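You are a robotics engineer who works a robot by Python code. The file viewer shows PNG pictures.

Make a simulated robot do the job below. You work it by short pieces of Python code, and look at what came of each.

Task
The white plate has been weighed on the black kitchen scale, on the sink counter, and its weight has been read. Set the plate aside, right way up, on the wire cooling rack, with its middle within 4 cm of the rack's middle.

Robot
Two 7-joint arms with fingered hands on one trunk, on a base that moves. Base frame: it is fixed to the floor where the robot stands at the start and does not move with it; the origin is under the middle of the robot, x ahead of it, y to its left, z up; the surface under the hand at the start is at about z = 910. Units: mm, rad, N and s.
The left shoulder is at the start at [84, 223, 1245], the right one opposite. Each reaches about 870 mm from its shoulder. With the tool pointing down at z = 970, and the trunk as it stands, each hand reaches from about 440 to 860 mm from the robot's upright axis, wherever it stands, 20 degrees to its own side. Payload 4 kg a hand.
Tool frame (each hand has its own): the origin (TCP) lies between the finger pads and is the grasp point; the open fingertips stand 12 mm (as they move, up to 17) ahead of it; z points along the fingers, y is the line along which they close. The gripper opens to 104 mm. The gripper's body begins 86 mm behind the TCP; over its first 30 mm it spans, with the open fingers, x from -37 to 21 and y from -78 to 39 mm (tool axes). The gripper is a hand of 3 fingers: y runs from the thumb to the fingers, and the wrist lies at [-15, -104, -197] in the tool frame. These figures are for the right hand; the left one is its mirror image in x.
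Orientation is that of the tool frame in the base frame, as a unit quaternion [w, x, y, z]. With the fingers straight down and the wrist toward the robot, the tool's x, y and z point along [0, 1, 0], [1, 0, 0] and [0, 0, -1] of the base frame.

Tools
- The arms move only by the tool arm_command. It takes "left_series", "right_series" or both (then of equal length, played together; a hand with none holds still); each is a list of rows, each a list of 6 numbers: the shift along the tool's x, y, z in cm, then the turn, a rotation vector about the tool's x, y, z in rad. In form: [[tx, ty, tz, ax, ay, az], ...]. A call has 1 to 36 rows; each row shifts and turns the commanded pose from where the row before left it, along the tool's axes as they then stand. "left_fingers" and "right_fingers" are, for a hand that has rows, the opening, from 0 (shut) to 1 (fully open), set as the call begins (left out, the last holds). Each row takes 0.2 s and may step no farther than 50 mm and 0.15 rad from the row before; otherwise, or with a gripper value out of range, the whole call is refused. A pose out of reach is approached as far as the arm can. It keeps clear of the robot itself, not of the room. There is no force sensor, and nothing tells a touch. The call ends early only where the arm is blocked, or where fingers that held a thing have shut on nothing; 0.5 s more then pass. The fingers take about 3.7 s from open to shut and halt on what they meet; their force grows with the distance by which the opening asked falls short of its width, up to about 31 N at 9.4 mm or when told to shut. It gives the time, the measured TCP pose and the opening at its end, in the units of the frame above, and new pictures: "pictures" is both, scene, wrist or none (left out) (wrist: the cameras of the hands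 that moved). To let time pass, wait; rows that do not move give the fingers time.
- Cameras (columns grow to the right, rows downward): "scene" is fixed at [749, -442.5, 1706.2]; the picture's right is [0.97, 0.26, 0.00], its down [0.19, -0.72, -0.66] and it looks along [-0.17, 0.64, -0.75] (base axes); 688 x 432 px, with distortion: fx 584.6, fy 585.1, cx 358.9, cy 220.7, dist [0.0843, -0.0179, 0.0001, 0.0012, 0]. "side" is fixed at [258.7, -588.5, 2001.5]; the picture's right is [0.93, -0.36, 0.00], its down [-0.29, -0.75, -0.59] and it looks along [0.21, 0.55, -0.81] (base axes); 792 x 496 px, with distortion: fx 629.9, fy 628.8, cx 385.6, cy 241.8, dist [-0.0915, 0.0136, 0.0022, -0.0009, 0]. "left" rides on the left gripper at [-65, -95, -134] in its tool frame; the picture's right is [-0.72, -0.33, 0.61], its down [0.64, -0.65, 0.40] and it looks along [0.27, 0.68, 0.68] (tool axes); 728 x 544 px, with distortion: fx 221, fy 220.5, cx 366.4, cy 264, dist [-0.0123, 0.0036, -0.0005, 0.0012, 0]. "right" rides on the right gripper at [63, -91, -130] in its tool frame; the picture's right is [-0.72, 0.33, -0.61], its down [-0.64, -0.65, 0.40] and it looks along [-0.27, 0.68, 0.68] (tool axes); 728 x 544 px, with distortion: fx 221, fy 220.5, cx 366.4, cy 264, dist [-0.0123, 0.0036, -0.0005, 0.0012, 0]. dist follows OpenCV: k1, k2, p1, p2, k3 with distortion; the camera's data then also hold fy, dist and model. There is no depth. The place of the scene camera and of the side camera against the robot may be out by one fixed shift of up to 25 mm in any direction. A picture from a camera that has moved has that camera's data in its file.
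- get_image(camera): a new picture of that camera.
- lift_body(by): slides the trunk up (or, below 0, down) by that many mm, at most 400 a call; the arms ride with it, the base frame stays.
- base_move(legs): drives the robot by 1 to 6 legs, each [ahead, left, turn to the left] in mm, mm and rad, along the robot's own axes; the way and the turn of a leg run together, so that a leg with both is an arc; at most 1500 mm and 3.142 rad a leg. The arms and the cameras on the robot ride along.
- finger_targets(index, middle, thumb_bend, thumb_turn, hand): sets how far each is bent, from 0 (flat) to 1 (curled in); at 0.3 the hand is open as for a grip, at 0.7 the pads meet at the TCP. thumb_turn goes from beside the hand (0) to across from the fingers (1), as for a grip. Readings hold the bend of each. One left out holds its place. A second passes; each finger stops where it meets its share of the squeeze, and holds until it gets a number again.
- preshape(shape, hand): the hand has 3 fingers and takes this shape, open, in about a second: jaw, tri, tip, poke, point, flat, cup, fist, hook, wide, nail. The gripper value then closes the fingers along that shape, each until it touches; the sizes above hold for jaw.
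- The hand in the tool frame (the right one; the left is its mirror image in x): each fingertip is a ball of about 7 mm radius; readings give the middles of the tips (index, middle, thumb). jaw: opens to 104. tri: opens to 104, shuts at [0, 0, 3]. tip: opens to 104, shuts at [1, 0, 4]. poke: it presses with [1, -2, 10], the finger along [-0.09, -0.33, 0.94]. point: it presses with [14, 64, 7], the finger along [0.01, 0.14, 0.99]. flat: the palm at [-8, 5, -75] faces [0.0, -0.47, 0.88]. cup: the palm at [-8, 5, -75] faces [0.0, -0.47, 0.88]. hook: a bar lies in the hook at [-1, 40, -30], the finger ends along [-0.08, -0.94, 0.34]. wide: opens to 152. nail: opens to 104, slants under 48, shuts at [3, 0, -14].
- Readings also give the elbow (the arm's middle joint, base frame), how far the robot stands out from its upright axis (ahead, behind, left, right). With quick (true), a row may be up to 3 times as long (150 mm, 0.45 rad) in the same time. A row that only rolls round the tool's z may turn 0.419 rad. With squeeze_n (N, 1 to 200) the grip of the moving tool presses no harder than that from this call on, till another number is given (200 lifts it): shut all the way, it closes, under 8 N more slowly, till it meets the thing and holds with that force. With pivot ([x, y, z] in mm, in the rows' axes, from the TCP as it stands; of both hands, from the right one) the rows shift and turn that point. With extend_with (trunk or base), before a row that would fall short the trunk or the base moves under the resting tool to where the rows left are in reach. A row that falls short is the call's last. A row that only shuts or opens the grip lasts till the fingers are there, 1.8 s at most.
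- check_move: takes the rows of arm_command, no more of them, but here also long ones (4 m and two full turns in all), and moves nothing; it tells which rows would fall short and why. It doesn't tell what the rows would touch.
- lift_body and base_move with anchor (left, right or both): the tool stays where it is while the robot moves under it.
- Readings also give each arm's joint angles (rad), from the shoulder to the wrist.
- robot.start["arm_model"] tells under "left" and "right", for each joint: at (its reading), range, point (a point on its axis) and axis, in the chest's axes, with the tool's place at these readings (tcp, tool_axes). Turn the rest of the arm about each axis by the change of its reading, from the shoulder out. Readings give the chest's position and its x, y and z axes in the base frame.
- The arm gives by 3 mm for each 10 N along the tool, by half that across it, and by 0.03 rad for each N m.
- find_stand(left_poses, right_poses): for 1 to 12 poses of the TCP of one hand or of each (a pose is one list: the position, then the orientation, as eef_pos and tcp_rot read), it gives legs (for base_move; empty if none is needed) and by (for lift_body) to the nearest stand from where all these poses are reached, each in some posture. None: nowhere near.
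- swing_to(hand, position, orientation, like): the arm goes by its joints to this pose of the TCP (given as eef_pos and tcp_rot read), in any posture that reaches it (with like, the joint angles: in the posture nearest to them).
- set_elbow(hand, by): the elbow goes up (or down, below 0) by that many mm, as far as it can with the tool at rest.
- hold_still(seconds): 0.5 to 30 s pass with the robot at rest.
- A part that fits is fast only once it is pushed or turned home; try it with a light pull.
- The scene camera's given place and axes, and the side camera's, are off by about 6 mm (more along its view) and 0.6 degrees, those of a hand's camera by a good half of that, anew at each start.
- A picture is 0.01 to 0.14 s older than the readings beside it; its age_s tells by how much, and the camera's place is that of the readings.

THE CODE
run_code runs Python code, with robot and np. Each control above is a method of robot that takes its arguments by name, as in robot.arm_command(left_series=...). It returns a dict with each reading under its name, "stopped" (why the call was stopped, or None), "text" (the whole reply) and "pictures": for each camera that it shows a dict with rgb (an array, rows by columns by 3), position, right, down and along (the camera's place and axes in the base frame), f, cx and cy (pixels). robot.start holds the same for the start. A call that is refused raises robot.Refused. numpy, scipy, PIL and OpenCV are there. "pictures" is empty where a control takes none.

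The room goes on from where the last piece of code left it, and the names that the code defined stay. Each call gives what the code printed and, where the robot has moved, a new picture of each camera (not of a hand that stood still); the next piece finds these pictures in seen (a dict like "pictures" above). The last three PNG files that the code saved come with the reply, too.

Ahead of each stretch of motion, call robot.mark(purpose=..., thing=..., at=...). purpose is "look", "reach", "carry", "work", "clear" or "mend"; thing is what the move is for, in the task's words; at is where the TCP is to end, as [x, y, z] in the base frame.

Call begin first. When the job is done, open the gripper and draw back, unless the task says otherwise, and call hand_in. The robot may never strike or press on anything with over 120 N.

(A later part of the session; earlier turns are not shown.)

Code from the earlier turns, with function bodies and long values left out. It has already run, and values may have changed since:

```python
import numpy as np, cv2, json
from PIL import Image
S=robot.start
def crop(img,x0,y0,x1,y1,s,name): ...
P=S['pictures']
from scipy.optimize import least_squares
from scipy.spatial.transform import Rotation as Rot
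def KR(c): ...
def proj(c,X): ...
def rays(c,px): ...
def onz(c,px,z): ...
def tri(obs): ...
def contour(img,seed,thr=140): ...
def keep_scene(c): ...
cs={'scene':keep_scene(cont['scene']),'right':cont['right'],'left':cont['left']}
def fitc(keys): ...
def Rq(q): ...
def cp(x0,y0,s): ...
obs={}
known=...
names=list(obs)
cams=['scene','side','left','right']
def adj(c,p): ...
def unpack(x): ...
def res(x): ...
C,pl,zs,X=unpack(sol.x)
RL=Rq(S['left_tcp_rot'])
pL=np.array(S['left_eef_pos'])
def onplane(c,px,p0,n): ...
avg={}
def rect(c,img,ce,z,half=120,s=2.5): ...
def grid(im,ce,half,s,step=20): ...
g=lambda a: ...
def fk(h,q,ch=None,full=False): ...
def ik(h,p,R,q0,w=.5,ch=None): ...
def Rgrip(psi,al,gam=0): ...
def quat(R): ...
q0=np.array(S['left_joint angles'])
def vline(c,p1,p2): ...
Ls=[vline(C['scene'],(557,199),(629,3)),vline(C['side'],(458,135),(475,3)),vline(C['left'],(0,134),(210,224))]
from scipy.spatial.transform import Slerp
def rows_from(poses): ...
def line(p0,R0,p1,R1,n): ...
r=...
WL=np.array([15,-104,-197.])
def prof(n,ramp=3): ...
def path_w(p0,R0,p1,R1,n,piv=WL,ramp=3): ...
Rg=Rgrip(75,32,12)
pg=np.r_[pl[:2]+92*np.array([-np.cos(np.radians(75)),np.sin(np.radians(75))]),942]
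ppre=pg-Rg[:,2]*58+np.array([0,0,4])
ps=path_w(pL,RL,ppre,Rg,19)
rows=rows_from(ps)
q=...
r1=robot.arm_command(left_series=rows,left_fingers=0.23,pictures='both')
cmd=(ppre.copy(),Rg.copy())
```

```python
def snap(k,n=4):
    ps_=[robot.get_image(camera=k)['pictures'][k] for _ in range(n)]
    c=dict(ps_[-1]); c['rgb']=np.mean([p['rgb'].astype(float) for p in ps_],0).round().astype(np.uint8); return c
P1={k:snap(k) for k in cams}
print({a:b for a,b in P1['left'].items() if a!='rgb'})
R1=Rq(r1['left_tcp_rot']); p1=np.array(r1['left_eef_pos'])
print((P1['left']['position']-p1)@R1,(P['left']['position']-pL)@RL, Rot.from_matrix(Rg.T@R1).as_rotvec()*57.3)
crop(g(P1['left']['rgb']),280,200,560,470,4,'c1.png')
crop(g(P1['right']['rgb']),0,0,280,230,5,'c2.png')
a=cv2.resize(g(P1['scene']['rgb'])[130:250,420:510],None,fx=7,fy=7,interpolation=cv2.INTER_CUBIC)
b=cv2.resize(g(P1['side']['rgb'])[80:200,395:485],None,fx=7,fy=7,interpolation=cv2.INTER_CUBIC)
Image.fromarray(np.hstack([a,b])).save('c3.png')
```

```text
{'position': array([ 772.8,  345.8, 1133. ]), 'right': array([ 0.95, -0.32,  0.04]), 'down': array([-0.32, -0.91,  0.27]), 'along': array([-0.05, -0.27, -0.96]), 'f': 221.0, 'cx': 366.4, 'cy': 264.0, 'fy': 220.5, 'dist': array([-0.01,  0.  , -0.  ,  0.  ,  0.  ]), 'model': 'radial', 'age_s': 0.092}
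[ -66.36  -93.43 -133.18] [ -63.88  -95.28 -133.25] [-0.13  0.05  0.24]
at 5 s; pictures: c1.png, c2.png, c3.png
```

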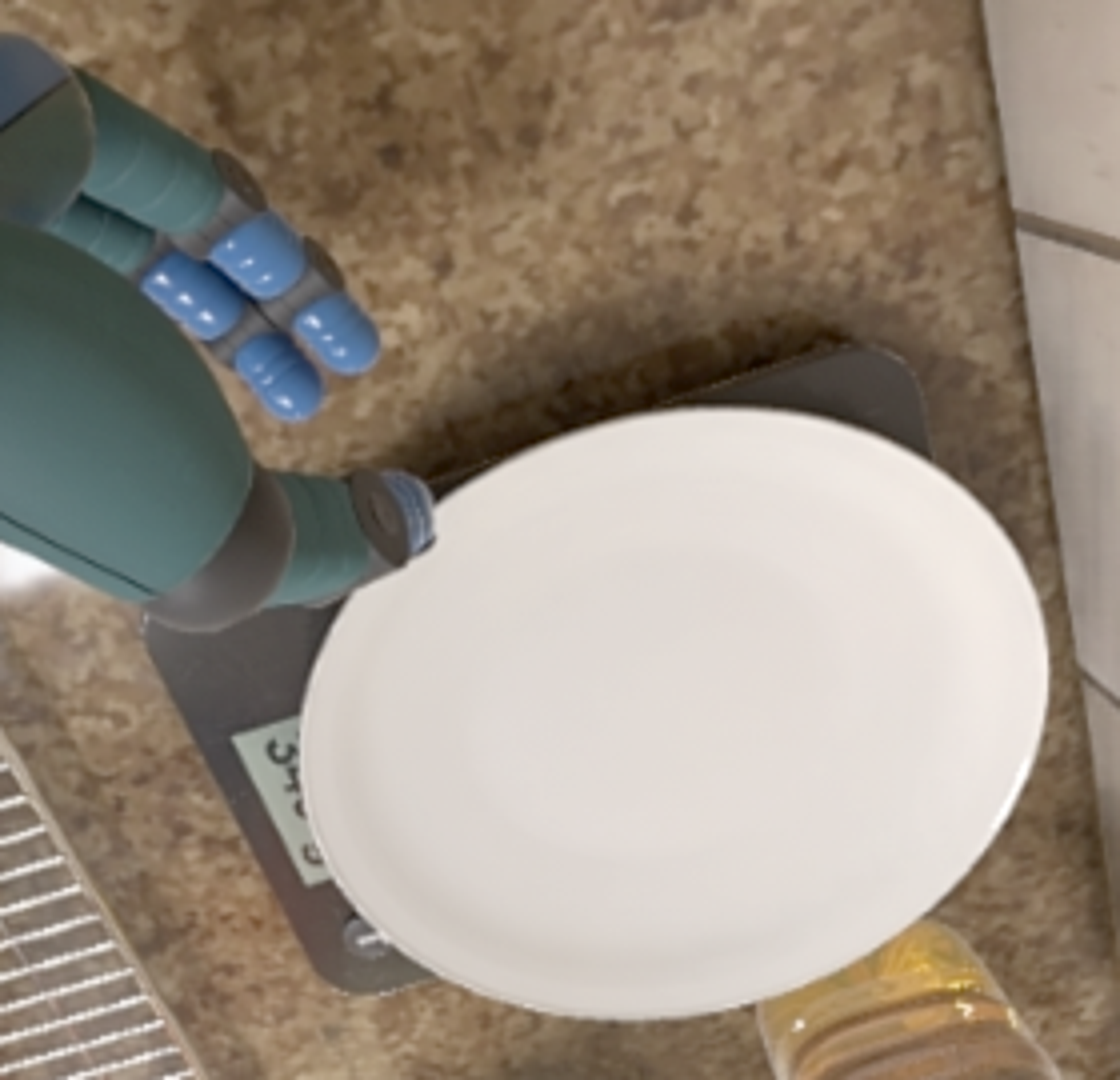

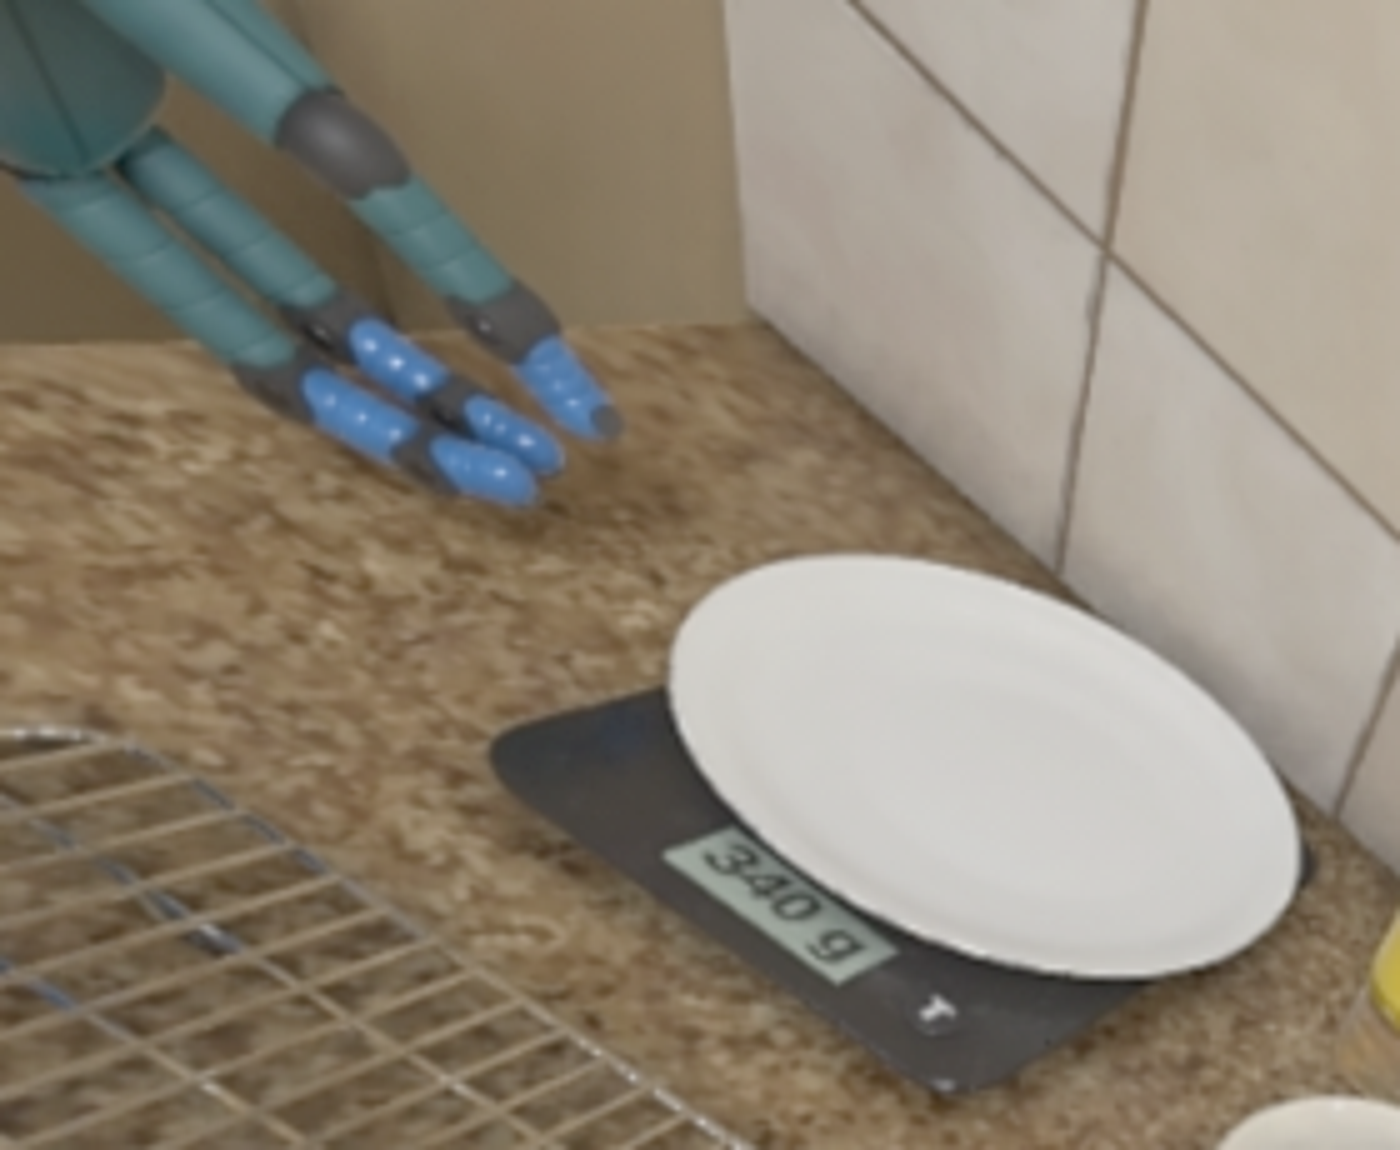

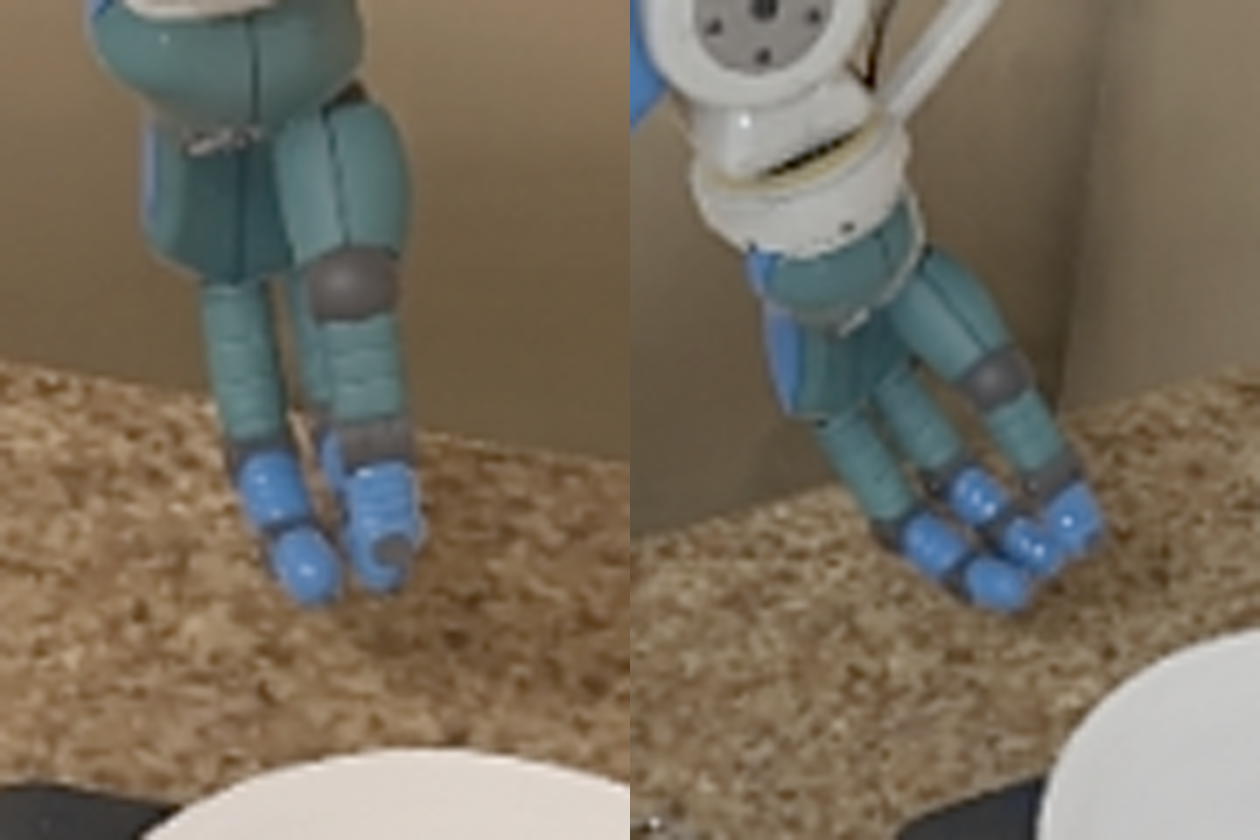

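```python
l4=cp(280,200,4); r5b=cp(0,0,5); s7b=cp(420,130,7); d7b=cp(395-90,80,7)
c=contour(P1['left']['rgb'],(450,380),135)
cs['left1']=c[~((c[:,0]<392)&(c[:,1]<352))&~((c[:,0]<382)&(c[:,1]>375))&~((c[:,0]>468)&(c[:,0]<515)&(c[:,1]>420))]
obs['dNL']['left1']=l4(232,738); obs['dNR']['left1']=l4(305,886); obs['T']['left1']=l4(366,938); obs['cw']['left1']=(510.5,101)
TL1=p1+np.array(r1['left_fingertips'])@R1.T
tips1=[(0,'left1',l4(353,347)),(1,'left1',l4(295,393)),(1,'right',r5b(511,481)),(0,'right',r5b(540,451)),(2,'right',r5b(593,412)),(1,'scene',s7b(312,574)),(2,'scene',s7b(385,537)),(1,'side',d7b(1006,588)),(0,'side',d7b(1043,555)),(2,'side',d7b(1077,530))]
l5=cp(250,200,5); r5c=cp(300,200,5)
tips0=[(0,'left',l5(525,283)),(1,'left',l5(461,333)),(2,'left',l5(770,935))]
print(proj(P1['left'],X[5:12]))
crop(P1['left']['rgb'],110,320,290,500,6,'c1.png')
```

```text
[[233.37 348.39]
 [206.45 357.49]
 [180.12 366.47]
 [154.36 374.96]
 [129.23 383.7 ]
 [104.18 392.47]
 [ 79.68 400.78]]
at 5 s; pictures: c1.png
```

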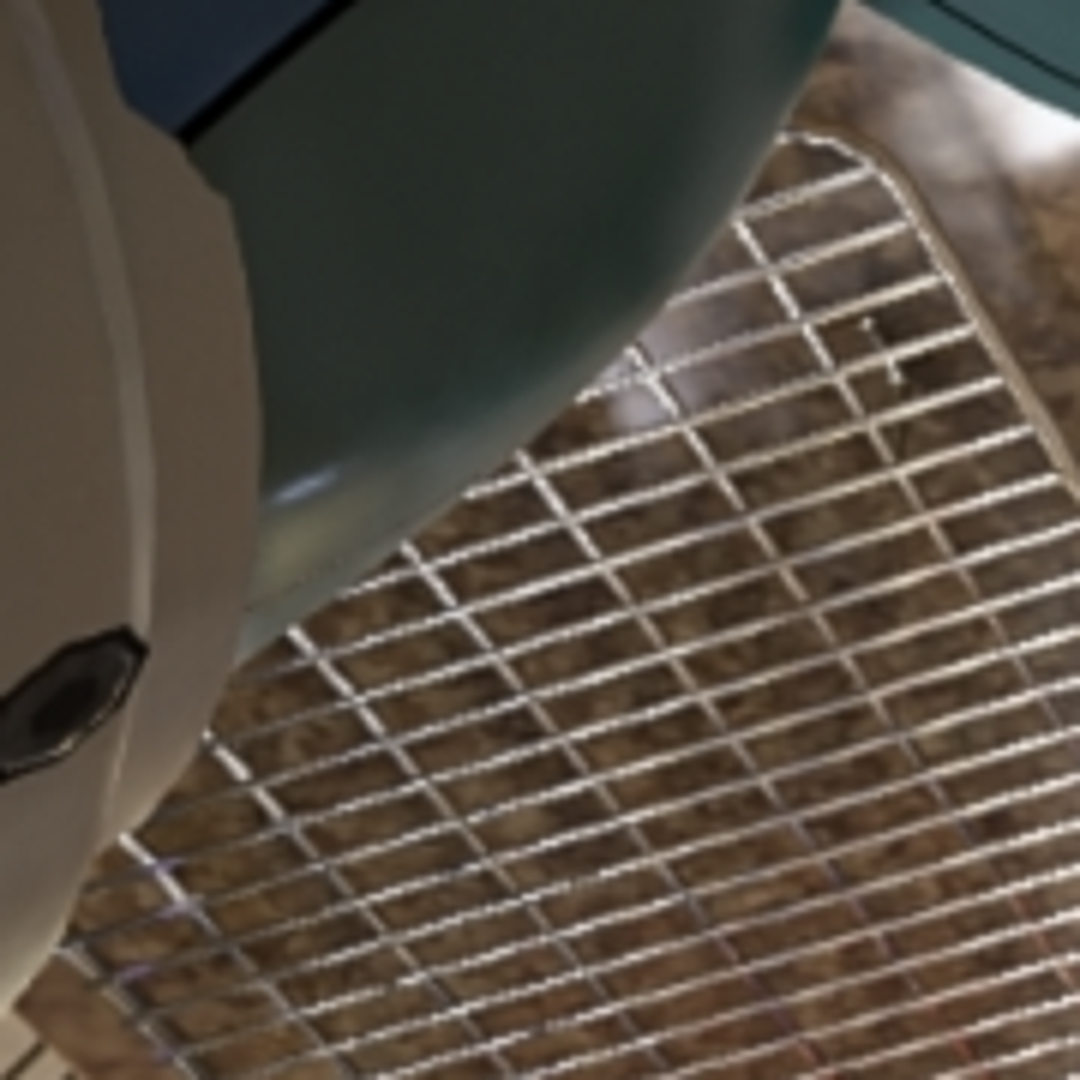

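```python
def mount_of(c,p,R): return (c['position']-p)@R, KR(c)[1]@R
m0=mount_of(P['left'],pL,RL); m1=mount_of(P1['left'],p1,R1)
Mp=np.array([-65,-94.7,-133.6]); u,_,vt=np.linalg.svd(m0[1]+m1[1]); MR=u@vt
def handcam(p,R,mp):
    c=dict(P['left']); A=MR@Rot.from_rotvec(mp[3:6]).as_matrix().T@R.T
    c['position']=p+R@(Mp+mp[:3]); c['right'],c['down'],c['along']=A; return c
p1b=(p1+ppre+(P1['left']['position']-R1@Mp))/3; print(p1b)
def unpack2(x):
    Cc={k:adj(P[k],x[6*i:6*i+6]) for i,k in enumerate(['scene','side','right'])}
    mp=x[18:24]
    H0=(pL+x[24:27],Rot.from_rotvec(x[27:30]).as_matrix()@RL); H1=(p1b+x[30:33],Rot.from_rotvec(x[33:36]).as_matrix()@R1)
    Cc['left']=handcam(*H0,mp); Cc['left1']=handcam(*H1,mp)
    for k,i in (('scene',0),('side',1),('right',2),('left',3),('left1',3)):
        Cc[k]['f']=Cc[k]['f']*(1+x[36+i]); Cc[k]['fy']=Cc[k]['fy']*(1+x[36+i])
    return Cc,mp,H0,H1,x[40:44],x[44:47],x[47:].reshape(-1,3)
def res2(x):
    Cc,mp,H0,H1,pl,zs,X=unpack2(x); r=[]
    for i,k in enumerate(['scene','side','right']):
        r+=list(KR(P[k])[1]@x[6*i:6*i+3]/(np.array([12,12,20]) if i<2 else np.array([3,3,7])))+list(x[6*i+3:6*i+6]/(0.008 if i<2 else 0.005))
    r+=list(MR@mp[:3]/np.array([3,3,7]))+list(mp[3:]/.005)
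    r+=list(x[24:27]/1)+list(x[27:30]/.003)+list(x[30:33]/.8)+list(x[33:36]/.003)+list(x[36:40]/.004)
    for k in Cc: r+=list((np.linalg.norm(onz(Cc[k],cs[k][::40],pl[2])[:,:2]-pl[:2],axis=1)-pl[3])/1.2)
    for n,Xn in zip(names,X):
        for k,p in obs[n].items(): r+=list((proj(Cc[k],Xn)[0]-p)/0.5)
        if n[0]=='r': r.append((Xn[2]-zs[0])/.2)
        if n[0]=='d': r.append((Xn[2]-zs[1])/.2)
        if n[0]=='c': r.append((Xn[2]-zs[2])/.2)
    r.append((zs[2]-910)/4)
    for Xk,k,p in known: r+=list((proj(Cc[k],Xk)[0]-p)/1.5)
    T0=H0[0]+np.array(S['left_fingertips'])@H0[1].T; T1=H1[0]+np.array(r1['left_fingertips'])@H1[1].T
    for i,k,p in tips0: r+=list((proj(Cc[k],T0[i])[0]-p)/1.5)
    for i,k,p in tips1: r+=list((proj(Cc[k],T1[i])[0]-p)/.8)
    return np.array(r)
x0=np.r_[np.zeros(40),pl,zs,X.ravel()]
sol2=least_squares(res2,x0,x_scale=np.r_[np.tile([1,1,1,.001,.001,.001],6),[.001]*4,np.ones(len(x0)-40)],loss='soft_l1')
C2,mp,H0,H1,pl2,zs2,X2=unpack2(sol2.x)
print('cost',sol2.cost,len(sol2.fun)); print('plate',pl2,'z rack,scale,counter',zs2,'f',sol2.x[36:40]*100)
for i,k in enumerate(['scene','side','right','mount','H0','H1']): print(k,sol2.x[6*i:6*i+3],np.degrees(sol2.x[6*i+3:6*i+6]))
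for n,Xn in zip(names,X2): print(n,Xn,{k:(proj(C2[k],Xn)[0]-p).round(1).tolist() for k,p in obs[n].items()})
T0=H0[0]+np.array(S['left_fingertips'])@H0[1].T;T1=H1[0]+np.array(r1['left_fingertips'])@H1[1].T
for i,k,p in tips0: print(i,k,proj(C2[k],T0[i])[0]-p)
for i,k,p in tips1: print(i,k,proj(C2[k],T1[i])[0]-p)
for k in C2:
    e=np.linalg.norm(onz(C2[k],cs[k][::10],pl2[2])[:,:2]-pl2[:2],axis=1)-pl2[3]; print(k,e.mean().round(2),e.std().round(2))
print(np.sqrt(np.diag(np.linalg.inv(sol2.jac.T@sol2.jac)))[40:47])
print('scale left edge',onz(C2['left1'],[l4(440,482),l4(700,392),l4(840,345)],zs2[1]))
for n,o in {'mDIP':[('right',r5b(425,453)),('side',d7b(965,570)),('scene',s7b(290,527)),('left1',l4(240,338))],'mPIP':[('right',r5b(285,375)),('side',d7b(900,525)),('scene',s7b(260,455)),('left1',l4(150,262))],'iDIP':[('right',r5b(455,402)),('side',d7b(1005,520)),('left1',l4(300,295))],'iPIP':[('right',r5b(340,322)),('side',d7b(950,477)),('left1',l4(218,220))],'tIP':[('right',r5b(512,325)),('side',d7b(1050,475)),('scene',s7b(372,447))]}.items():
    Xj,e=tri([(C2[k],p) for k,p in o]); print(n,(Xj-H1[0])@H1[1],e)
```

```text
[757.03 266.61 976.37]
cost 32.94221777400918 345
plate [804.7  133.55 947.71  99.17] z rack,scale,counter [925.45 927.81 903.49] f [ 0.07 -0.05  0.13 -0.04]
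scene [ -2.67  21.57 -21.41] [-0.03 -0.   -0.14]
side [ 3.59  8.74 -7.13] [-0.53 -0.15 -0.01]
right [-7.01  2.59  9.7 ] [-0.    0.4   0.15]
mount [-2.61  1.83  3.95] [ 0.51 -0.05 -0.43]
H0 [-0.05  0.41 -0.2 ] [ 0.08  0.07 -0.01]
H1 [ 0.35 -0.5   0.06] [-0.03  0.08  0.17]
T [702.46  76.79 930.73] {'right': [-0.3, 0.0], 'left': [0.4, 0.1], 'scene': [-0.0, -0.2], 'left1': [1.0, -0.0]}
dNL [689.08 161.16 927.84] {'right': [-0.1, 0.2], 'left': [-0.0, -0.2], 'scene': [-0.0, 0.0], 'left1': [-0.0, -0.2]}
dFL [713.05 161.56 927.81] {'right': [-0.0, 0.0], 'left': [-0.0, -0.0]}
dFR [713.59 101.44 927.81] {'right': [-0.0, 0.0], 'left': [-0.0, 0.0]}
dNR [689.77 100.42 927.78] {'right': [-0.4, -0.3], 'left': [0.3, -0.4], 'scene': [0.1, -0.0], 'left1': [0.1, 0.0]}
rf0 [592.69 244.55 925.46] {'left': [0.0, 0.1], 'scene': [0.1, 0.1], 'side': [0.1, 0.0]}
rf1 [559.98 244.14 925.46] {'left': [-0.1, 0.1], 'scene': [-0.1, 0.2], 'side': [0.0, 0.0]}
rf2 [527.33 243.64 925.46] {'left': [-0.1, -0.0], 'scene': [-0.0, 0.1], 'side': [-0.1, 0.1]}
rf3 [495.03 243.48 925.45] {'left': [-0.0, -0.1], 'scene': [-0.0, -0.0], 'side': [-0.1, 0.0]}
rf4 [462.74 242.8  925.45] {'left': [-0.0, -0.0], 'scene': [0.0, 0.1], 'side': [-0.2, 0.0]}
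rf5 [430.12 242.06 925.46] {'left': [-0.1, -0.0], 'scene': [0.0, 0.2], 'side': [-0.3, 0.1]}
rf6 [398.22 241.66 925.46] {'left': [0.0, -0.0], 'scene': [0.1, 0.3], 'side': [-0.3, -0.2]}
rn0 [ 600.16 -148.16  925.43] {'right': [0.3, 0.2], 'side': [-0.1, -0.5]}
rn1 [ 567.5  -147.86  925.43] {'right': [0.3, 0.4], 'side': [-0.0, -1.3]}
rn2 [ 535.89 -149.27  925.42] {'right': [0.4, -0.1], 'scene': [-0.3, -0.3]}
rn3 [ 503.18 -150.01  925.44] {'right': [0.1, -0.1], 'scene': [-0.2, -0.1]}
rn4 [ 470.4  -150.93  925.45] {'right': [-0.0, -0.0], 'scene': [-0.0, 0.0]}
rn5 [ 437.92 -151.98  925.46] {'right': [-0.2, -0.1], 'scene': [0.0, 0.2]}
rn6 [ 405.44 -151.86  925.45] {'right': [-0.0, 0.0]}
cc [305.78 366.12 903.48] {'side': [0.2, 0.3], 'scene': [-0.0, -0.5]}
cw [935.39 380.93 903.49] {'side': [-0.5, -0.7], 'right': [1.5, -0.1], 'left': [-0.0, 0.4], 'scene': [-0.0, 0.0], 'left1': [-0.0, 0.0]}
0 left [-1.59  0.05]
1 left [0.69 0.13]
2 left [-2.29 -0.3 ]
0 left1 [ 0.23 -0.7 ]
1 left1 [0.15 0.31]
1 right [-0.16 -0.3 ]
0 right [ 0.07 -0.  ]
2 right [-1.81 -0.59]
1 scene [0.24 0.89]
2 scene [ 0.08 -0.53]
1 side [0.97 0.25]
0 side [0.65 0.55]
2 side [0.65 0.5 ]
scene 0.07 0.23
side -0.13 0.36
right 0.18 0.38
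left -0.11 0.35
left1 -0.08 0.47
[0.99 0.83 0.91 0.3  1.28 0.97 1.68]
scale left edge [[768.65 219.62 927.81]
 [838.67 221.83 927.81]
 [875.27 222.54 927.81]]
mDIP [12.05 31.1  -9.8 ] [array([ 0.5, -1. ]), array([ 0.3, -0.2]), array([-0.6,  1.1]), array([-1.9, -0.7])]
mPIP [ 12.41  42.83 -32.88] [array([2.1, 0.7]), array([ 0.9, -0.1]), array([-0.8, -0.1]), array([-2.9, -1.3])]
iDIP [ -6.68  25.74 -12.56] [array([ 0.7, -0.5]), array([0.2, 0.4]), array([-1.7, -0.5])]
iPIP [ -7.56  33.51 -34.62] [array([0.6, 0.6]), array([ 0.6, -0.1]), array([-2.4, -0.4])]
tIP [ -0.03 -26.96 -17.38] [array([-0.5, -0.3]), array([0.2, 0.4]), array([ 0.1, -0.4])]
at 5 s; pictures: none, as the robot has not moved
```

```python
pc=pl2[:2].copy(); zr=pl2[2]
rr=np.array([0,53,70,80,88,93,99.2]); tt=np.array([-15,-14.5,-12.5,-10,-5.2,-2.3,0.3])
def ballz(r,rad=7.5):
    s=np.linspace(0,99.2,500); m=np.abs(s-r)<rad
    return zr+np.max(np.interp(s[m],rr,tt)+np.sqrt(rad**2-(s[m]-r)**2)) if m.any() else 0
tips=np.array(r1['left_fingertips']); mD=np.array([12,31,-10.]); mP=np.array([12.4,43,-33.])
q1=np.array(r1['left_joint angles']); ch1=np.array(r1['chest position'])
print('fk err',fk('left',q1,ch1)[0]-H1[0])
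def design(psi,al,gam,ymid=225.5):
    R=Rgrip(psi,al,gam); o=np.array([-np.cos(np.radians(psi)),np.sin(np.radians(psi))])
    r=(ymid-pc[1]-(R@tips[1])[1])/o[1]; p=np.r_[pc+r*o,0]
    th=p+R@tips[2]; rt=np.linalg.norm(th[:2]-pc); p[2]=ballz(rt)-th[2]
    return p,R,rt
for a in [(75,32,12),(75,38,12),(75,38,20),(72,40,16),(70,40,12),(72,42,20),(75,42,24),(78,40,25),(68,45,18)]:
    p,R,rt=design(*a); q,e=ik('left',p,R,q1,ch=ch1)
    print(a,p,'thumb r %.1f'%rt,'finger r',np.linalg.norm((p+tips[:2]@R.T)[:,:2]-pc,axis=1),'clear',np.array([(p+R@v)[2]-rad-zs2[2] for v,rad in((tips[1],7.5),(mD,8.5),(mP,10))]),'elbow',q[3].round(2),round(e,1))
t=[]
r=rect(C2['left1'],P1['left']['rgb'],pc,zr).mean(2); m=np.median(r[200:400,200:400]); a=np.clip((r-m)*8+128,0,255).astype(np.uint8)
b=grid(255*(np.clip(rect(C2['left1'],P1['left']['rgb'],(800,180),zs2[1],120,2.5),0,255)/255)**.4,(800,180),120,2.5)
Image.fromarray(np.hstack([np.dstack([a]*3),b])).save('c1.png')
```

```text
fk err [-1.64 -0.43  5.18]
(75, 32, 12) [780.62 223.44 931.26] thumb r 80.5 finger r [101.1   98.27] clear [ 0.7  -3.16 -2.96] elbow 0.58 0.0
(75, 38, 12) [781.14 221.49 930.58] thumb r 76.9 finger r [100.94  98.27] clear [ 0.63 -1.35  1.49] elbow 0.57 0.0
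(75, 38, 20) [780.94 222.21 930.97] thumb r 77.7 finger r [102.53  97.92] clear [ 0.22 -2.2   0.07] elbow 0.84 0.0
(72, 40, 16) [776.03 221.78 931.77] thumb r 78.2 finger r [103.68 100.11] clear [1.64 0.08 3.53] elbow 0.8 0.0
(70, 40, 12) [772.56 221.85 932.49] thumb r 79.4 finger r [104.46 101.84] clear [2.78 1.43 5.15] elbow 0.75 0.0
(72, 42, 20) [776.15 221.44 931.79] thumb r 77.4 finger r [104.28  99.89] clear [1.49 0.3  4.25] elbow 0.89 0.0
(75, 42, 24) [781.22 221.17 931.26] thumb r 75.7 finger r [103.    97.72] clear [ 0.56 -0.93  2.61] elbow 0.91 0.0
(78, 40, 25) [786.02 221.43 930.63] thumb r 75.3 finger r [101.68  96.04] clear [-0.37 -2.54  0.06] elbow 0.88 0.0
(68, 45, 18) [769.31 221.15 933.43] thumb r 78.8 finger r [106.97 103.19] clear [3.75 3.63 9.02] elbow 0.91 0.0
at 5 s; pictures: c1.png
```

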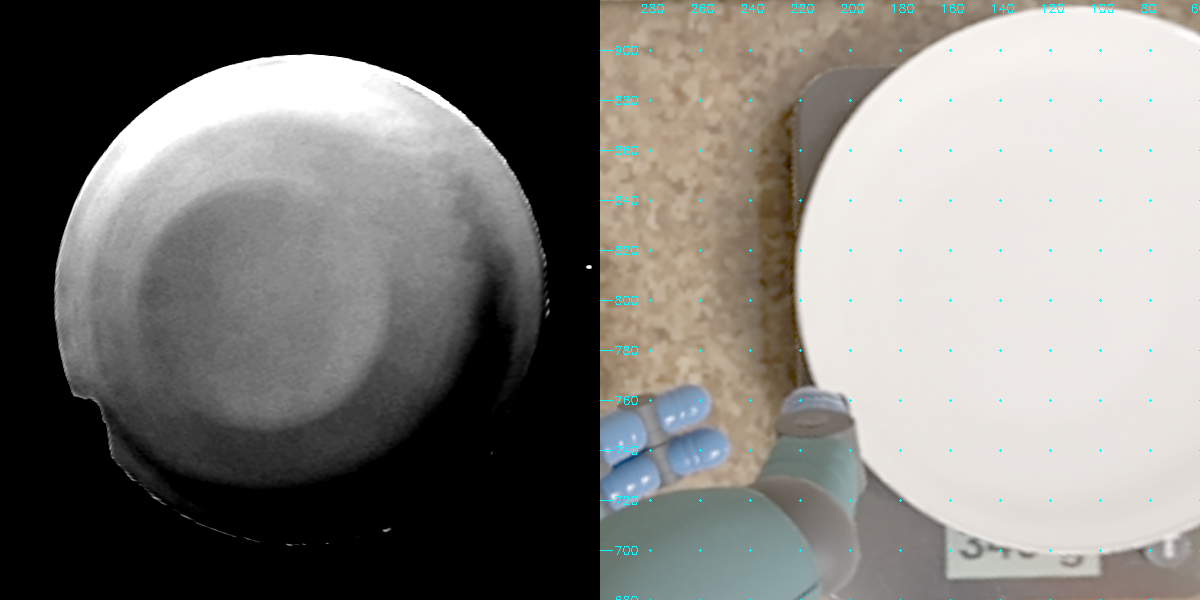

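```python
def tips_at(gap):
    t=np.array(r1['left_fingertips']).copy(); d=(gap-24.3)/2; t[:2,1]+=d; t[2,1]-=d
    return t,mD+[0,d*.84,0],mP+[0,d*.6,0]
def design(psi,al,gam,gap,ymid=224.7):
    t,a,b=tips_at(gap)
    R=Rgrip(psi,al,gam); o=np.array([-np.cos(np.radians(psi)),np.sin(np.radians(psi))])
    r=(ymid-pc[1]-(R@t[1])[1])/o[1]; p=np.r_[pc+r*o,0]
    th=p+R@t[2]; rt=np.linalg.norm(th[:2]-pc); p[2]=ballz(rt)-th[2]
    return p,R,rt,np.array([(p+R@v)[2]-rad-zs2[2] for v,rad in((t[1],7.5),(a,8.5),(b,10))])
chf=ch1-(fk('left',q1,ch1)[0]-H1[0])
for a in [(75,46,16,23),(75,46,20,23),(76,48,20,24.3),(75,50,18,24.3),(75,50,22,24.3),(73,50,16,24.3),(72,52,16,26),(78,50,24,24.3)]:
    p,R,rt,cl=design(*a); q,e=ik('left',p,R,q1,ch=chf)
    print(a,p,'thumb r %.1f'%rt,'clear',cl,'q',q,round(e,1),robot.check_move(left_series=rows_from(line(*cmd,p,R,5)))['text'][:60].replace('\n',' '))
```

```text
(75, 46, 16, 23) [781.81 218.97 932.14] thumb r 73.0 clear [3.29 3.53 9.41] q [ 1.05  0.41 -0.31  0.72  0.63 -1.44  2.17] 0.0 every row is in reach left fingertips at the last pose, as n
(75, 46, 20, 23) [781.73 219.26 932.21] thumb r 73.3 clear [2.9  2.87 8.37] q [ 0.99  0.42 -0.31  0.83  0.58 -1.44  2.26] 0.0 every row is in reach left fingertips at the last pose, as n
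(76, 48, 20, 24.3) [783.65 218.   931.67] thumb r 70.7 clear [2.22 2.87 9.3 ] q [ 1.01  0.41 -0.33  0.79  0.57 -1.44  2.25] 0.0 every row is in reach left fingertips at the last pose, as n
(75, 50, 18, 24.3) [782.22 217.44 932.11] thumb r 70.1 clear [ 3.23  4.64 12.09] q [ 1.05  0.4  -0.35  0.74  0.57 -1.46  2.23] 0.0 every row is in reach left fingertips at the last pose, as n
(75, 50, 22, 24.3) [782.16 217.68 932.16] thumb r 70.4 clear [ 2.81  3.9  10.91] q [ 1.    0.41 -0.35  0.85  0.52 -1.45  2.32] 0.0 every row is in reach left fingertips at the last pose, as n
(73, 50, 16, 24.3) [778.97 217.72 932.41] thumb r 71.3 clear [ 3.77  5.32 12.96] q [ 1.06  0.4  -0.35  0.73  0.58 -1.48  2.24] 0.0 every row is in reach left fingertips at the last pose, as n
(72, 52, 16, 26) [777.68 216.71 932.07] thumb r 69.7 clear [ 3.27  5.52 14.1 ] q [ 1.07  0.39 -0.37  0.72  0.55 -1.5   2.27] 0.0 every row is in reach left fingertips at the last pose, as n
(78, 50, 24, 24.3) [786.91 217.26 931.77] thumb r 68.9 clear [2.2  3.11 9.87] q [ 0.99  0.41 -0.35  0.84  0.52 -1.42  2.29] 0.0 every row is in reach left fingertips at the last pose, as n
at 5 s; pictures: scene, side
```

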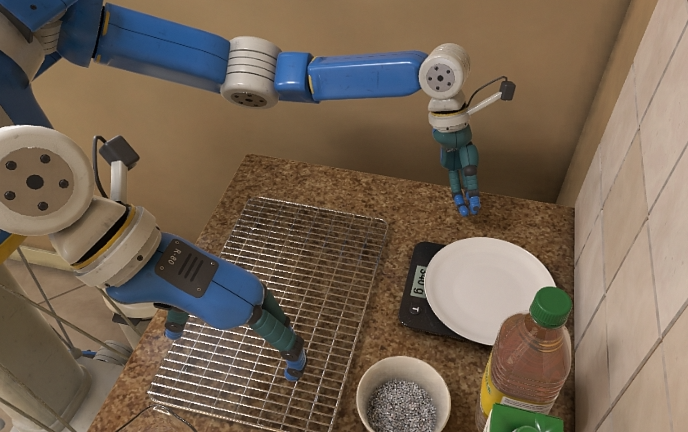

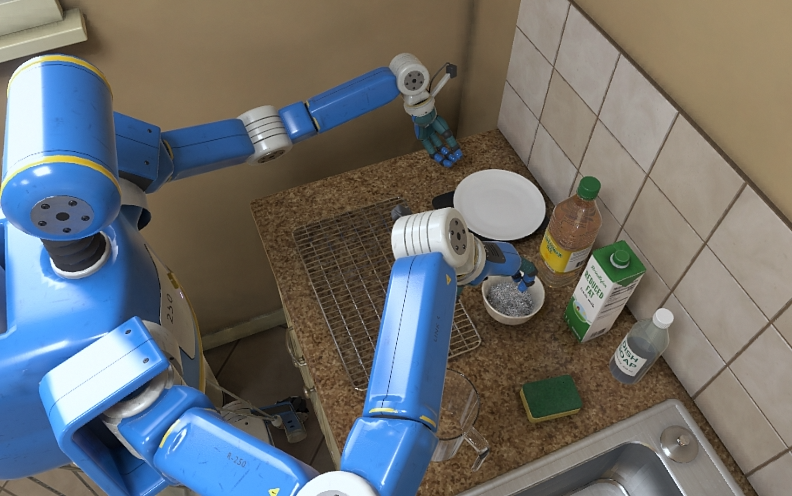

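```python
cmd=(H1[0].copy(),Rg.copy())
def go(poses,**kw):
    global cmd
    r=robot.arm_command(left_series=rows_from([cmd]+list(poses)),**kw); cmd=(poses[-1][0].copy(),poses[-1][1].copy())
    print('stopped',r['stopped'],'cmd',cmd[0],'rot err',np.degrees(Rot.from_matrix(cmd[1].T@Rq(r['left_tcp_rot'])).as_rotvec()))
    print('\n'.join(l for l in r['text'].split('\n') if not l.startswith(('right','chest axes','robot x','trunk'))))
    return r
pA,RA,rt,cl=design(75,48,16,24.3); print(pA,rt,cl)
ps=path_w(*cmd,pA,RA,9,piv=np.zeros(3))
for p,R in ps:
    T=p+tips@R.T; print(np.linalg.norm(T[:,:2]-pc,axis=1),T[:,2]-zr)
robot.mark(purpose='reach',thing='white plate',at=[float(v) for v in pA])
r2=go(ps[1:],pictures='both')
P2={k:snap(k,3) for k in ('left','right')}
crop(g(P2['left']['rgb']),280,170,580,470,4,'c1.png')
crop(g(P2['right']['rgb']),40,40,280,230,5,'c2.png')
```

```text
[782.1  217.91 931.76] 70.98771038018987 [ 2.78  3.71 10.53]
[148.14 146.55 128.23] [10.47  9.16 44.21]
[146.14 144.5  125.81] [ 8.72  7.33 42.21]
[142.16 140.4  120.98] [ 5.21  3.69 38.18]
[136.19 134.24 113.75] [-0.02 -1.75 32.13]
[128.23 126.03 104.15] [-6.97 -8.97 24.04]
[120.28 117.82  94.6 ] [-13.88 -16.15  15.91]
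[112.34 109.6   85.11] [-20.74 -23.3    7.76]
[106.39 103.44  78.03] [-25.87 -28.63   1.62]
[102.44  99.33  73.33] [-29.27 -32.18  -2.47]
[100.46  97.28  70.99] [-30.97 -33.95  -4.52]
stopped None cmd [782.1  217.91 931.76] rot err [-0.28 -0.05  0.33]
time: 7.3
left_eef_pos: [780.9, 219.3, 937.5]
left_tcp_rot: [0.176, -0.168, 0.911, -0.332]
left_finger_gap: 24.2
left_shape: jaw
left_bend: [0.61, 0.62, 0.61, 1.0]
left_fingertips: [[-6.4, 19.6, 4.5], [10.8, 17.0, 4.4], [0.5, -19.8, 2.4]]
left_joint angles: [1.066, 0.401, -0.325, 0.703, 0.595, -1.456, 2.182]
left_elbow: [383.1, 284.4, 1134.3]
left joints allow a turn about the tool's z of: [2.793, -0.175]
stands out: [813.0, 306.0, 353.0, 534.0]
chest position: [3.8, -0.3, 1239.3]
at 7 s; pictures: scene, left, side, c1.png, c2.png
```

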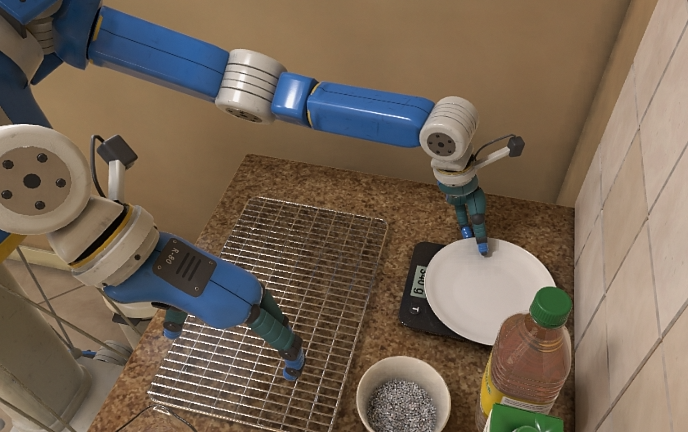

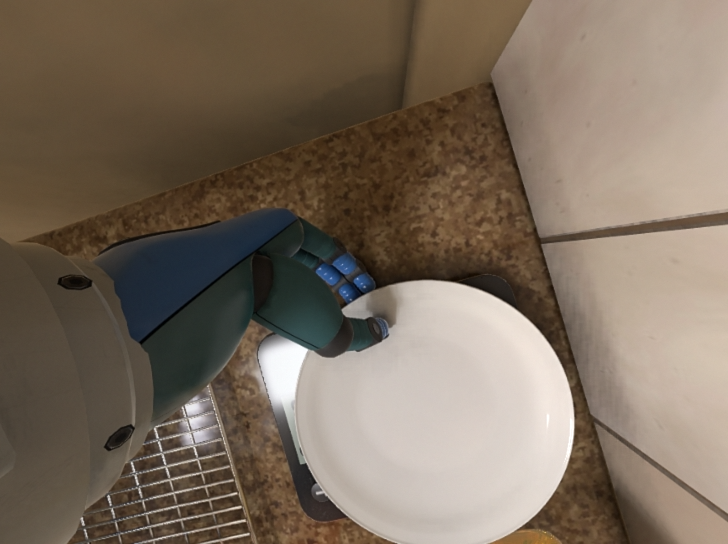

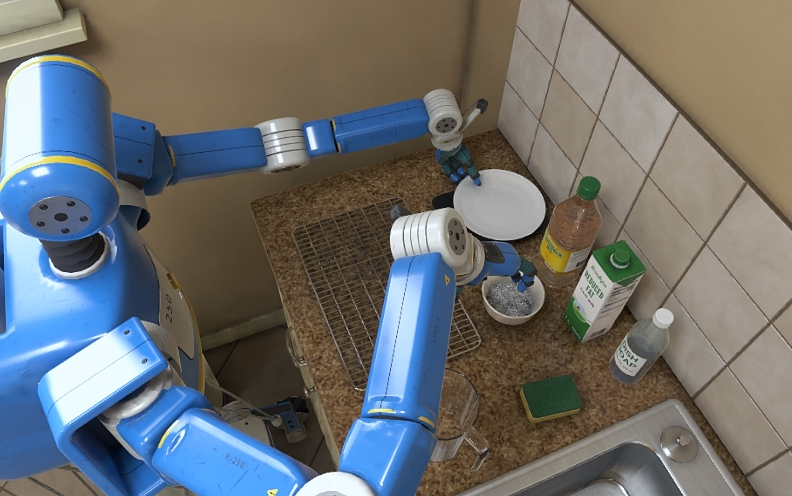

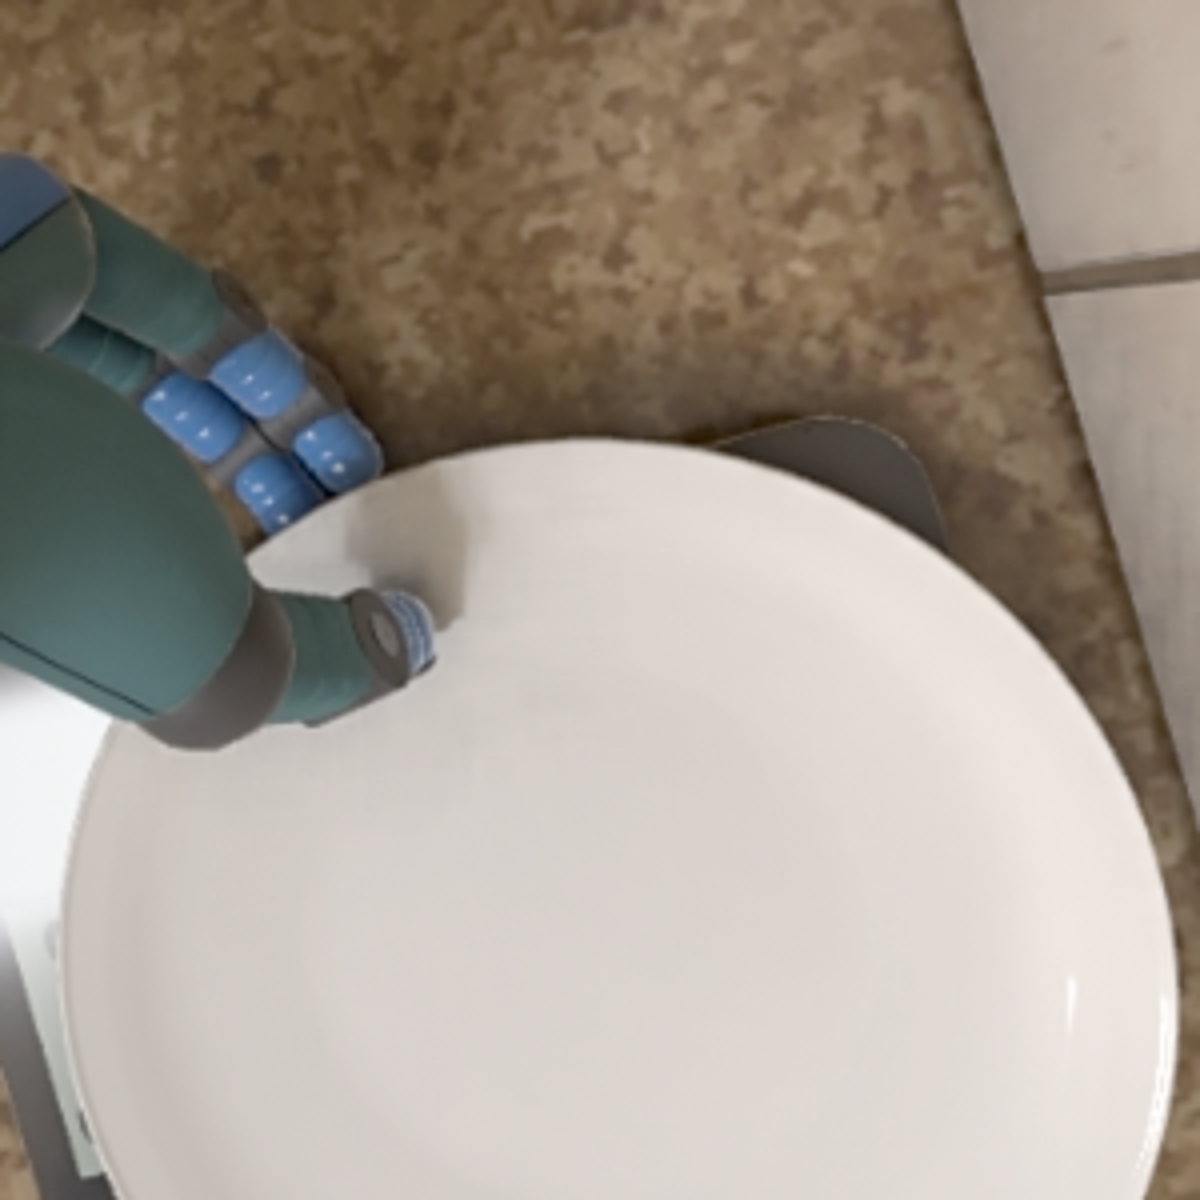

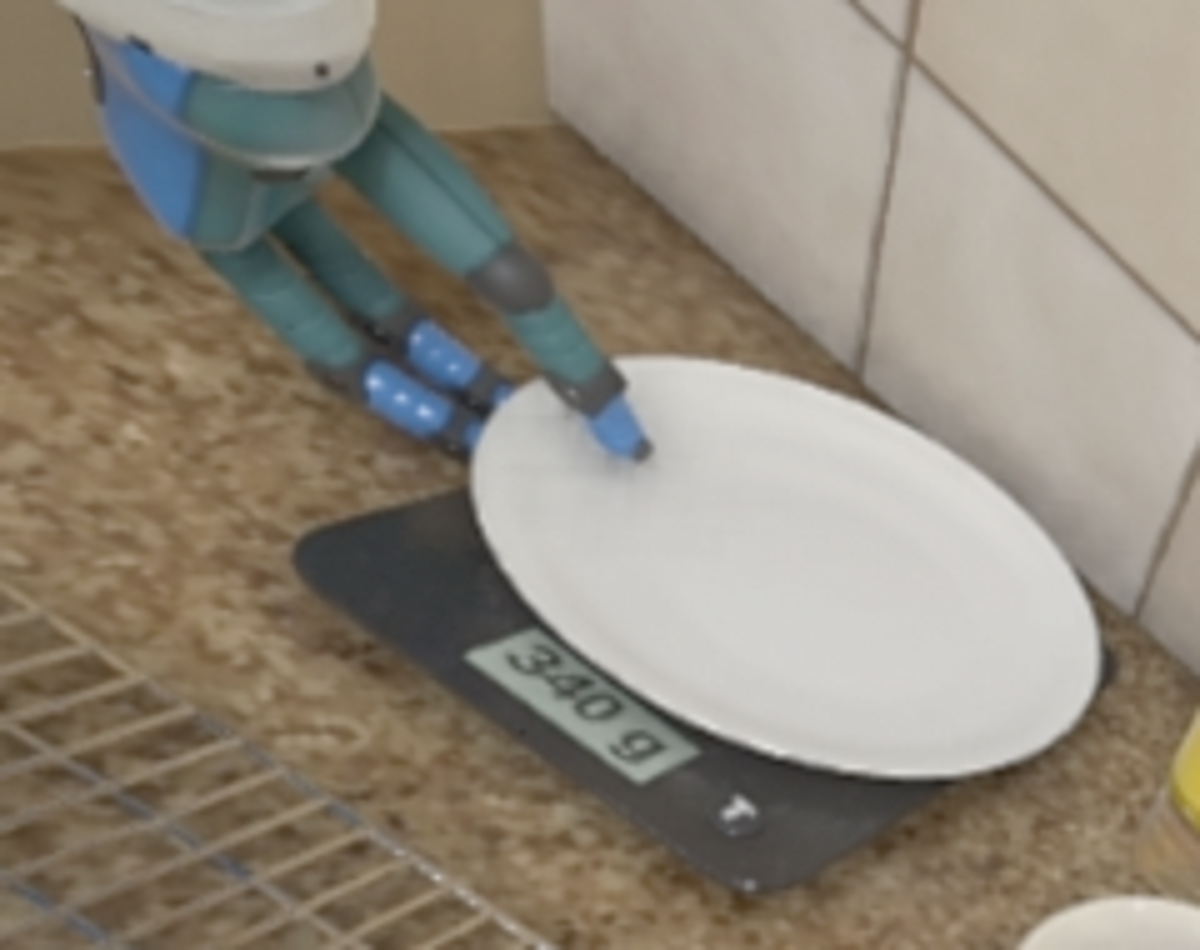

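```python
def pose_of(r,c=None):
    R=Rq(r['left_tcp_rot']); p=np.array(r['left_eef_pos'])
    if c is not None:
        print('tcp by camera',c['position']-R@Mp); p=(p+c['position']-R@Mp)/2
    return p,R
H2=pose_of(r2,P2['left']); CL2=handcam(*H2,mp)
c=contour(P2['left']['rgb'],(450,400),135); c2=c[(c[:,0]>378)&(c[:,1]<525)|((c[:,1]>480)&(c[:,1]<540)&(c[:,0]>330))]
s=least_squares(lambda p:np.linalg.norm(onz(CL2,c2[::6],p[2])[:,:2]-p[:2],axis=1)-pl2[3],pl2[:3],loss='soft_l1'); print('plate from view 2',s.x,s.fun.std(), pl2)
P2['scene']=snap('scene',4); P2['side']=snap('side',4)
def patch(c,img,ce,z,half): 
    a=rect(c,img,ce,z,half,1).mean(2); return cv2.GaussianBlur(a,(0,0),1.2)-cv2.GaussianBlur(a,(0,0),5)
def ncc(a,b): return (a*b).sum()/np.sqrt((a*a).sum()*(b*b).sum())
Z=np.arange(895,920,1.)
for ce in [(850,300),(860,335),(810,330)]:
    for n,(ca,ia),(cb,ib) in [('l1-l2',(C2['left1'],P1['left']['rgb']),(CL2,P2['left']['rgb'])),('l1-sc',(C2['left1'],P1['left']['rgb']),(C2['scene'],avg['scene'])),('l2-sc',(CL2,P2['left']['rgb']),(C2['scene'],avg['scene'])),('l1-l0',(C2['left1'],P1['left']['rgb']),(C2['left'],avg['left'])),('l1-side',(C2['left1'],P1['left']['rgb']),(C2['side'],avg['side']))]:
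        v=[ncc(patch(ca,ia,ce,z,35),patch(cb,ib,ce,z,35)) for z in Z]; print(ce,n,Z[np.argmax(v)],round(max(v),2))
T=H2[0]+np.array(r2['left_fingertips'])@H2[1].T; print(T,np.linalg.norm(T[:,:2]-pc,axis=1))
print(fk('left',np.array(r2['left_joint angles']),chf)[0])
```

```text
tcp by camera [780.95 218.49 936.83]
plate from view 2 [804.36 131.2  946.19] 8.047855870821193 [804.7  133.55 947.71  99.17]
(850, 300) l1-l2 908.0 0.96
(850, 300) l1-sc 909.0 0.7
(850, 300) l2-sc 910.0 0.59
(850, 300) l1-l0 910.0 0.91
(850, 300) l1-side 910.0 0.93
(860, 335) l1-l2 908.0 0.97
(860, 335) l1-sc 909.0 0.57
(860, 335) l2-sc 910.0 0.47
(860, 335) l1-l0 910.0 0.88
(860, 335) l1-side 911.0 0.9
(810, 330) l1-l2 909.0 0.95
(810, 330) l1-sc 910.0 0.75
(810, 330) l2-sc 911.0 0.71
(810, 330) l1-l0 910.0 0.89
(810, 330) l1-side 910.0 0.89
[[784.8  233.31 922.25]
 [770.09 224.21 920.45]
 [785.27 203.06 948.49]] [101.73  97.04  72.17]
[782.88 218.79 934.7 ]
at 7 s; pictures: none, as the robot has not moved
```

```python
from scipy.ndimage import map_coordinates
def circ(ce,n,ang,Rr=None):
    n=n/np.linalg.norm(n); a=np.cross([0,1,0],n); a/=np.linalg.norm(a); b=np.cross(n,a); Rr=pl2[3] if Rr is None else Rr
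    return ce+Rr*(np.cos(ang)[:,None]*a+np.sin(ang)[:,None]*b)
def edges(c,img,ce,n,w=6):
    ang=np.radians(np.arange(0,360,3.)); p=proj(c,circ(ce,n,ang)); p2=proj(c,circ(ce,n,ang+.01)); t=p2-p; t/=np.linalg.norm(t,axis=1)[:,None]
    nn=np.c_[t[:,1],-t[:,0]]; nn*=np.sign(((p-proj(c,ce))*nn).sum(1))[:,None]
    G=img.min(2).astype(float); out=[]; s=np.arange(-w-3,w+3.01,.25)
    for a,b in zip(p,nn):
        q=a+s[:,None]*b
        if q.min()<1 or q[:,0].max()>G.shape[1]-2 or q[:,1].max()>G.shape[0]-2: continue
        v=map_coordinates(G,[q[:,1],q[:,0]],order=1); d=v[:-8]-v[8:]; i=np.argmax(d[8:-8])+12
        hi,lo=v[i-10],v[i+10]
        if hi>125 and lo<95:
            m=(hi+lo)/2; j=i-10+np.argmax(v[i-10:i+11]<m); f=(v[j-1]-m)/(v[j-1]-v[j]); out.append(q[j-1]+f*(q[j]-q[j-1]))
    return np.array(out)
def fitplate(views,ce,n=np.array([0,0,1.]),free=True,ws=(8,4,2)):
    ce=np.array(ce,float); n=np.array(n,float)
    for w in ws:
        E=[edges(c,im,ce,n,w) for c,im in views]
        def r(x):
            nn=np.array([x[3],x[4],1.]) if free else n; nn=nn/np.linalg.norm(nn)
            return np.concatenate([np.linalg.norm(onplane(c,e,x[:3],nn)-x[:3],axis=1)-pl2[3] for (c,_),e in zip(views,E) if len(e)])
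        s=least_squares(r,np.r_[ce,n[:2]/n[2]],loss='cauchy',f_scale=max(.7,w/4),x_scale=[1,1,1,.01,.01]); ce=s.x[:3]
        if free: n=np.array([s.x[3],s.x[4],1.]); n/=np.linalg.norm(n)
    print('plate',ce,'tilt deg',np.degrees(np.arcsin(n[:2])),'n pts',[len(e) for e in E],'mad',np.median(np.abs(s.fun)).round(2))
    return ce,n
fitplate([(C2['left1'],P1['left']['rgb'])],pl2[:3],free=False)
fitplate([(CL2,P2['left']['rgb'])],pl2[:3],free=False)
fitplate([(CL2,P2['left']['rgb'])],pl2[:3])
fitplate([(CL2,P2['left']['rgb'])]+[(C2[k],P2[k]['rgb']) for k in ('scene','side','right')],pl2[:3])
print(onz(CL2,[cp(280,170,4)(720,443),cp(280,170,4)(790,421)],zs2[1]))
def hpose(psi,al,gam,pt,at):
    R=Rgrip(psi,al,gam); return np.array(at)-R@pt,R
pB,RB=hpose(75,56,16,tips[1],[770.5,224.7,921.5]); print(pB,pB+tips@RB.T,ik('left',pB,RB,np.array(r2['left_joint angles']),ch=chf))
for d in range(0,16,2):
    th=pB+RB@(tips[2]+[0,d,0]); rt=np.linalg.norm(th[:2]-pc); print(d,round(rt,1),round(th[2]-ballz(rt),1))
print(robot.check_move(left_series=rows_from(line(*cmd,pB,RB,3)))['text'])
```

```text
plate [804.75 133.9  948.32] tilt deg [0. 0.] n pts [113] mad 0.51
plate [803.62 132.9  947.4 ] tilt deg [0. 0.] n pts [76] mad 0.26
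plate [803.26 133.17 946.95] tilt deg [-0.34  0.61] n pts [72] mad 0.06
plate [804.36 133.12 948.21] tilt deg [-0.03 -0.28] n pts [76, 77, 101, 114] mad 0.34
[[856.16 219.43 927.81]
 [870.17 220.16 927.81]]
[782.49 215.58 938.  ] [[785.8  231.81 924.91]
 [770.5  224.7  921.5 ]
 [787.27 198.45 947.04]] (array([ 1.13,  0.37, -0.4 ,  0.63,  0.52, -1.49,  2.2 ]), np.float64(0.0004897616967623404))
0 67.2 4.6
2 68.9 3.3
4 70.5 1.7
6 72.2 0.2
8 73.8 -1.3
10 75.5 -2.9
12 77.2 -4.4
14 78.8 -6.5
every row is in reach
left fingertips at the last pose, as now bent (base frame): [[785.0, 232.0, 927.0], [771.0, 223.0, 924.0], [788.0, 198.0, 948.0]]
at 7 s; pictures: scene, side
```

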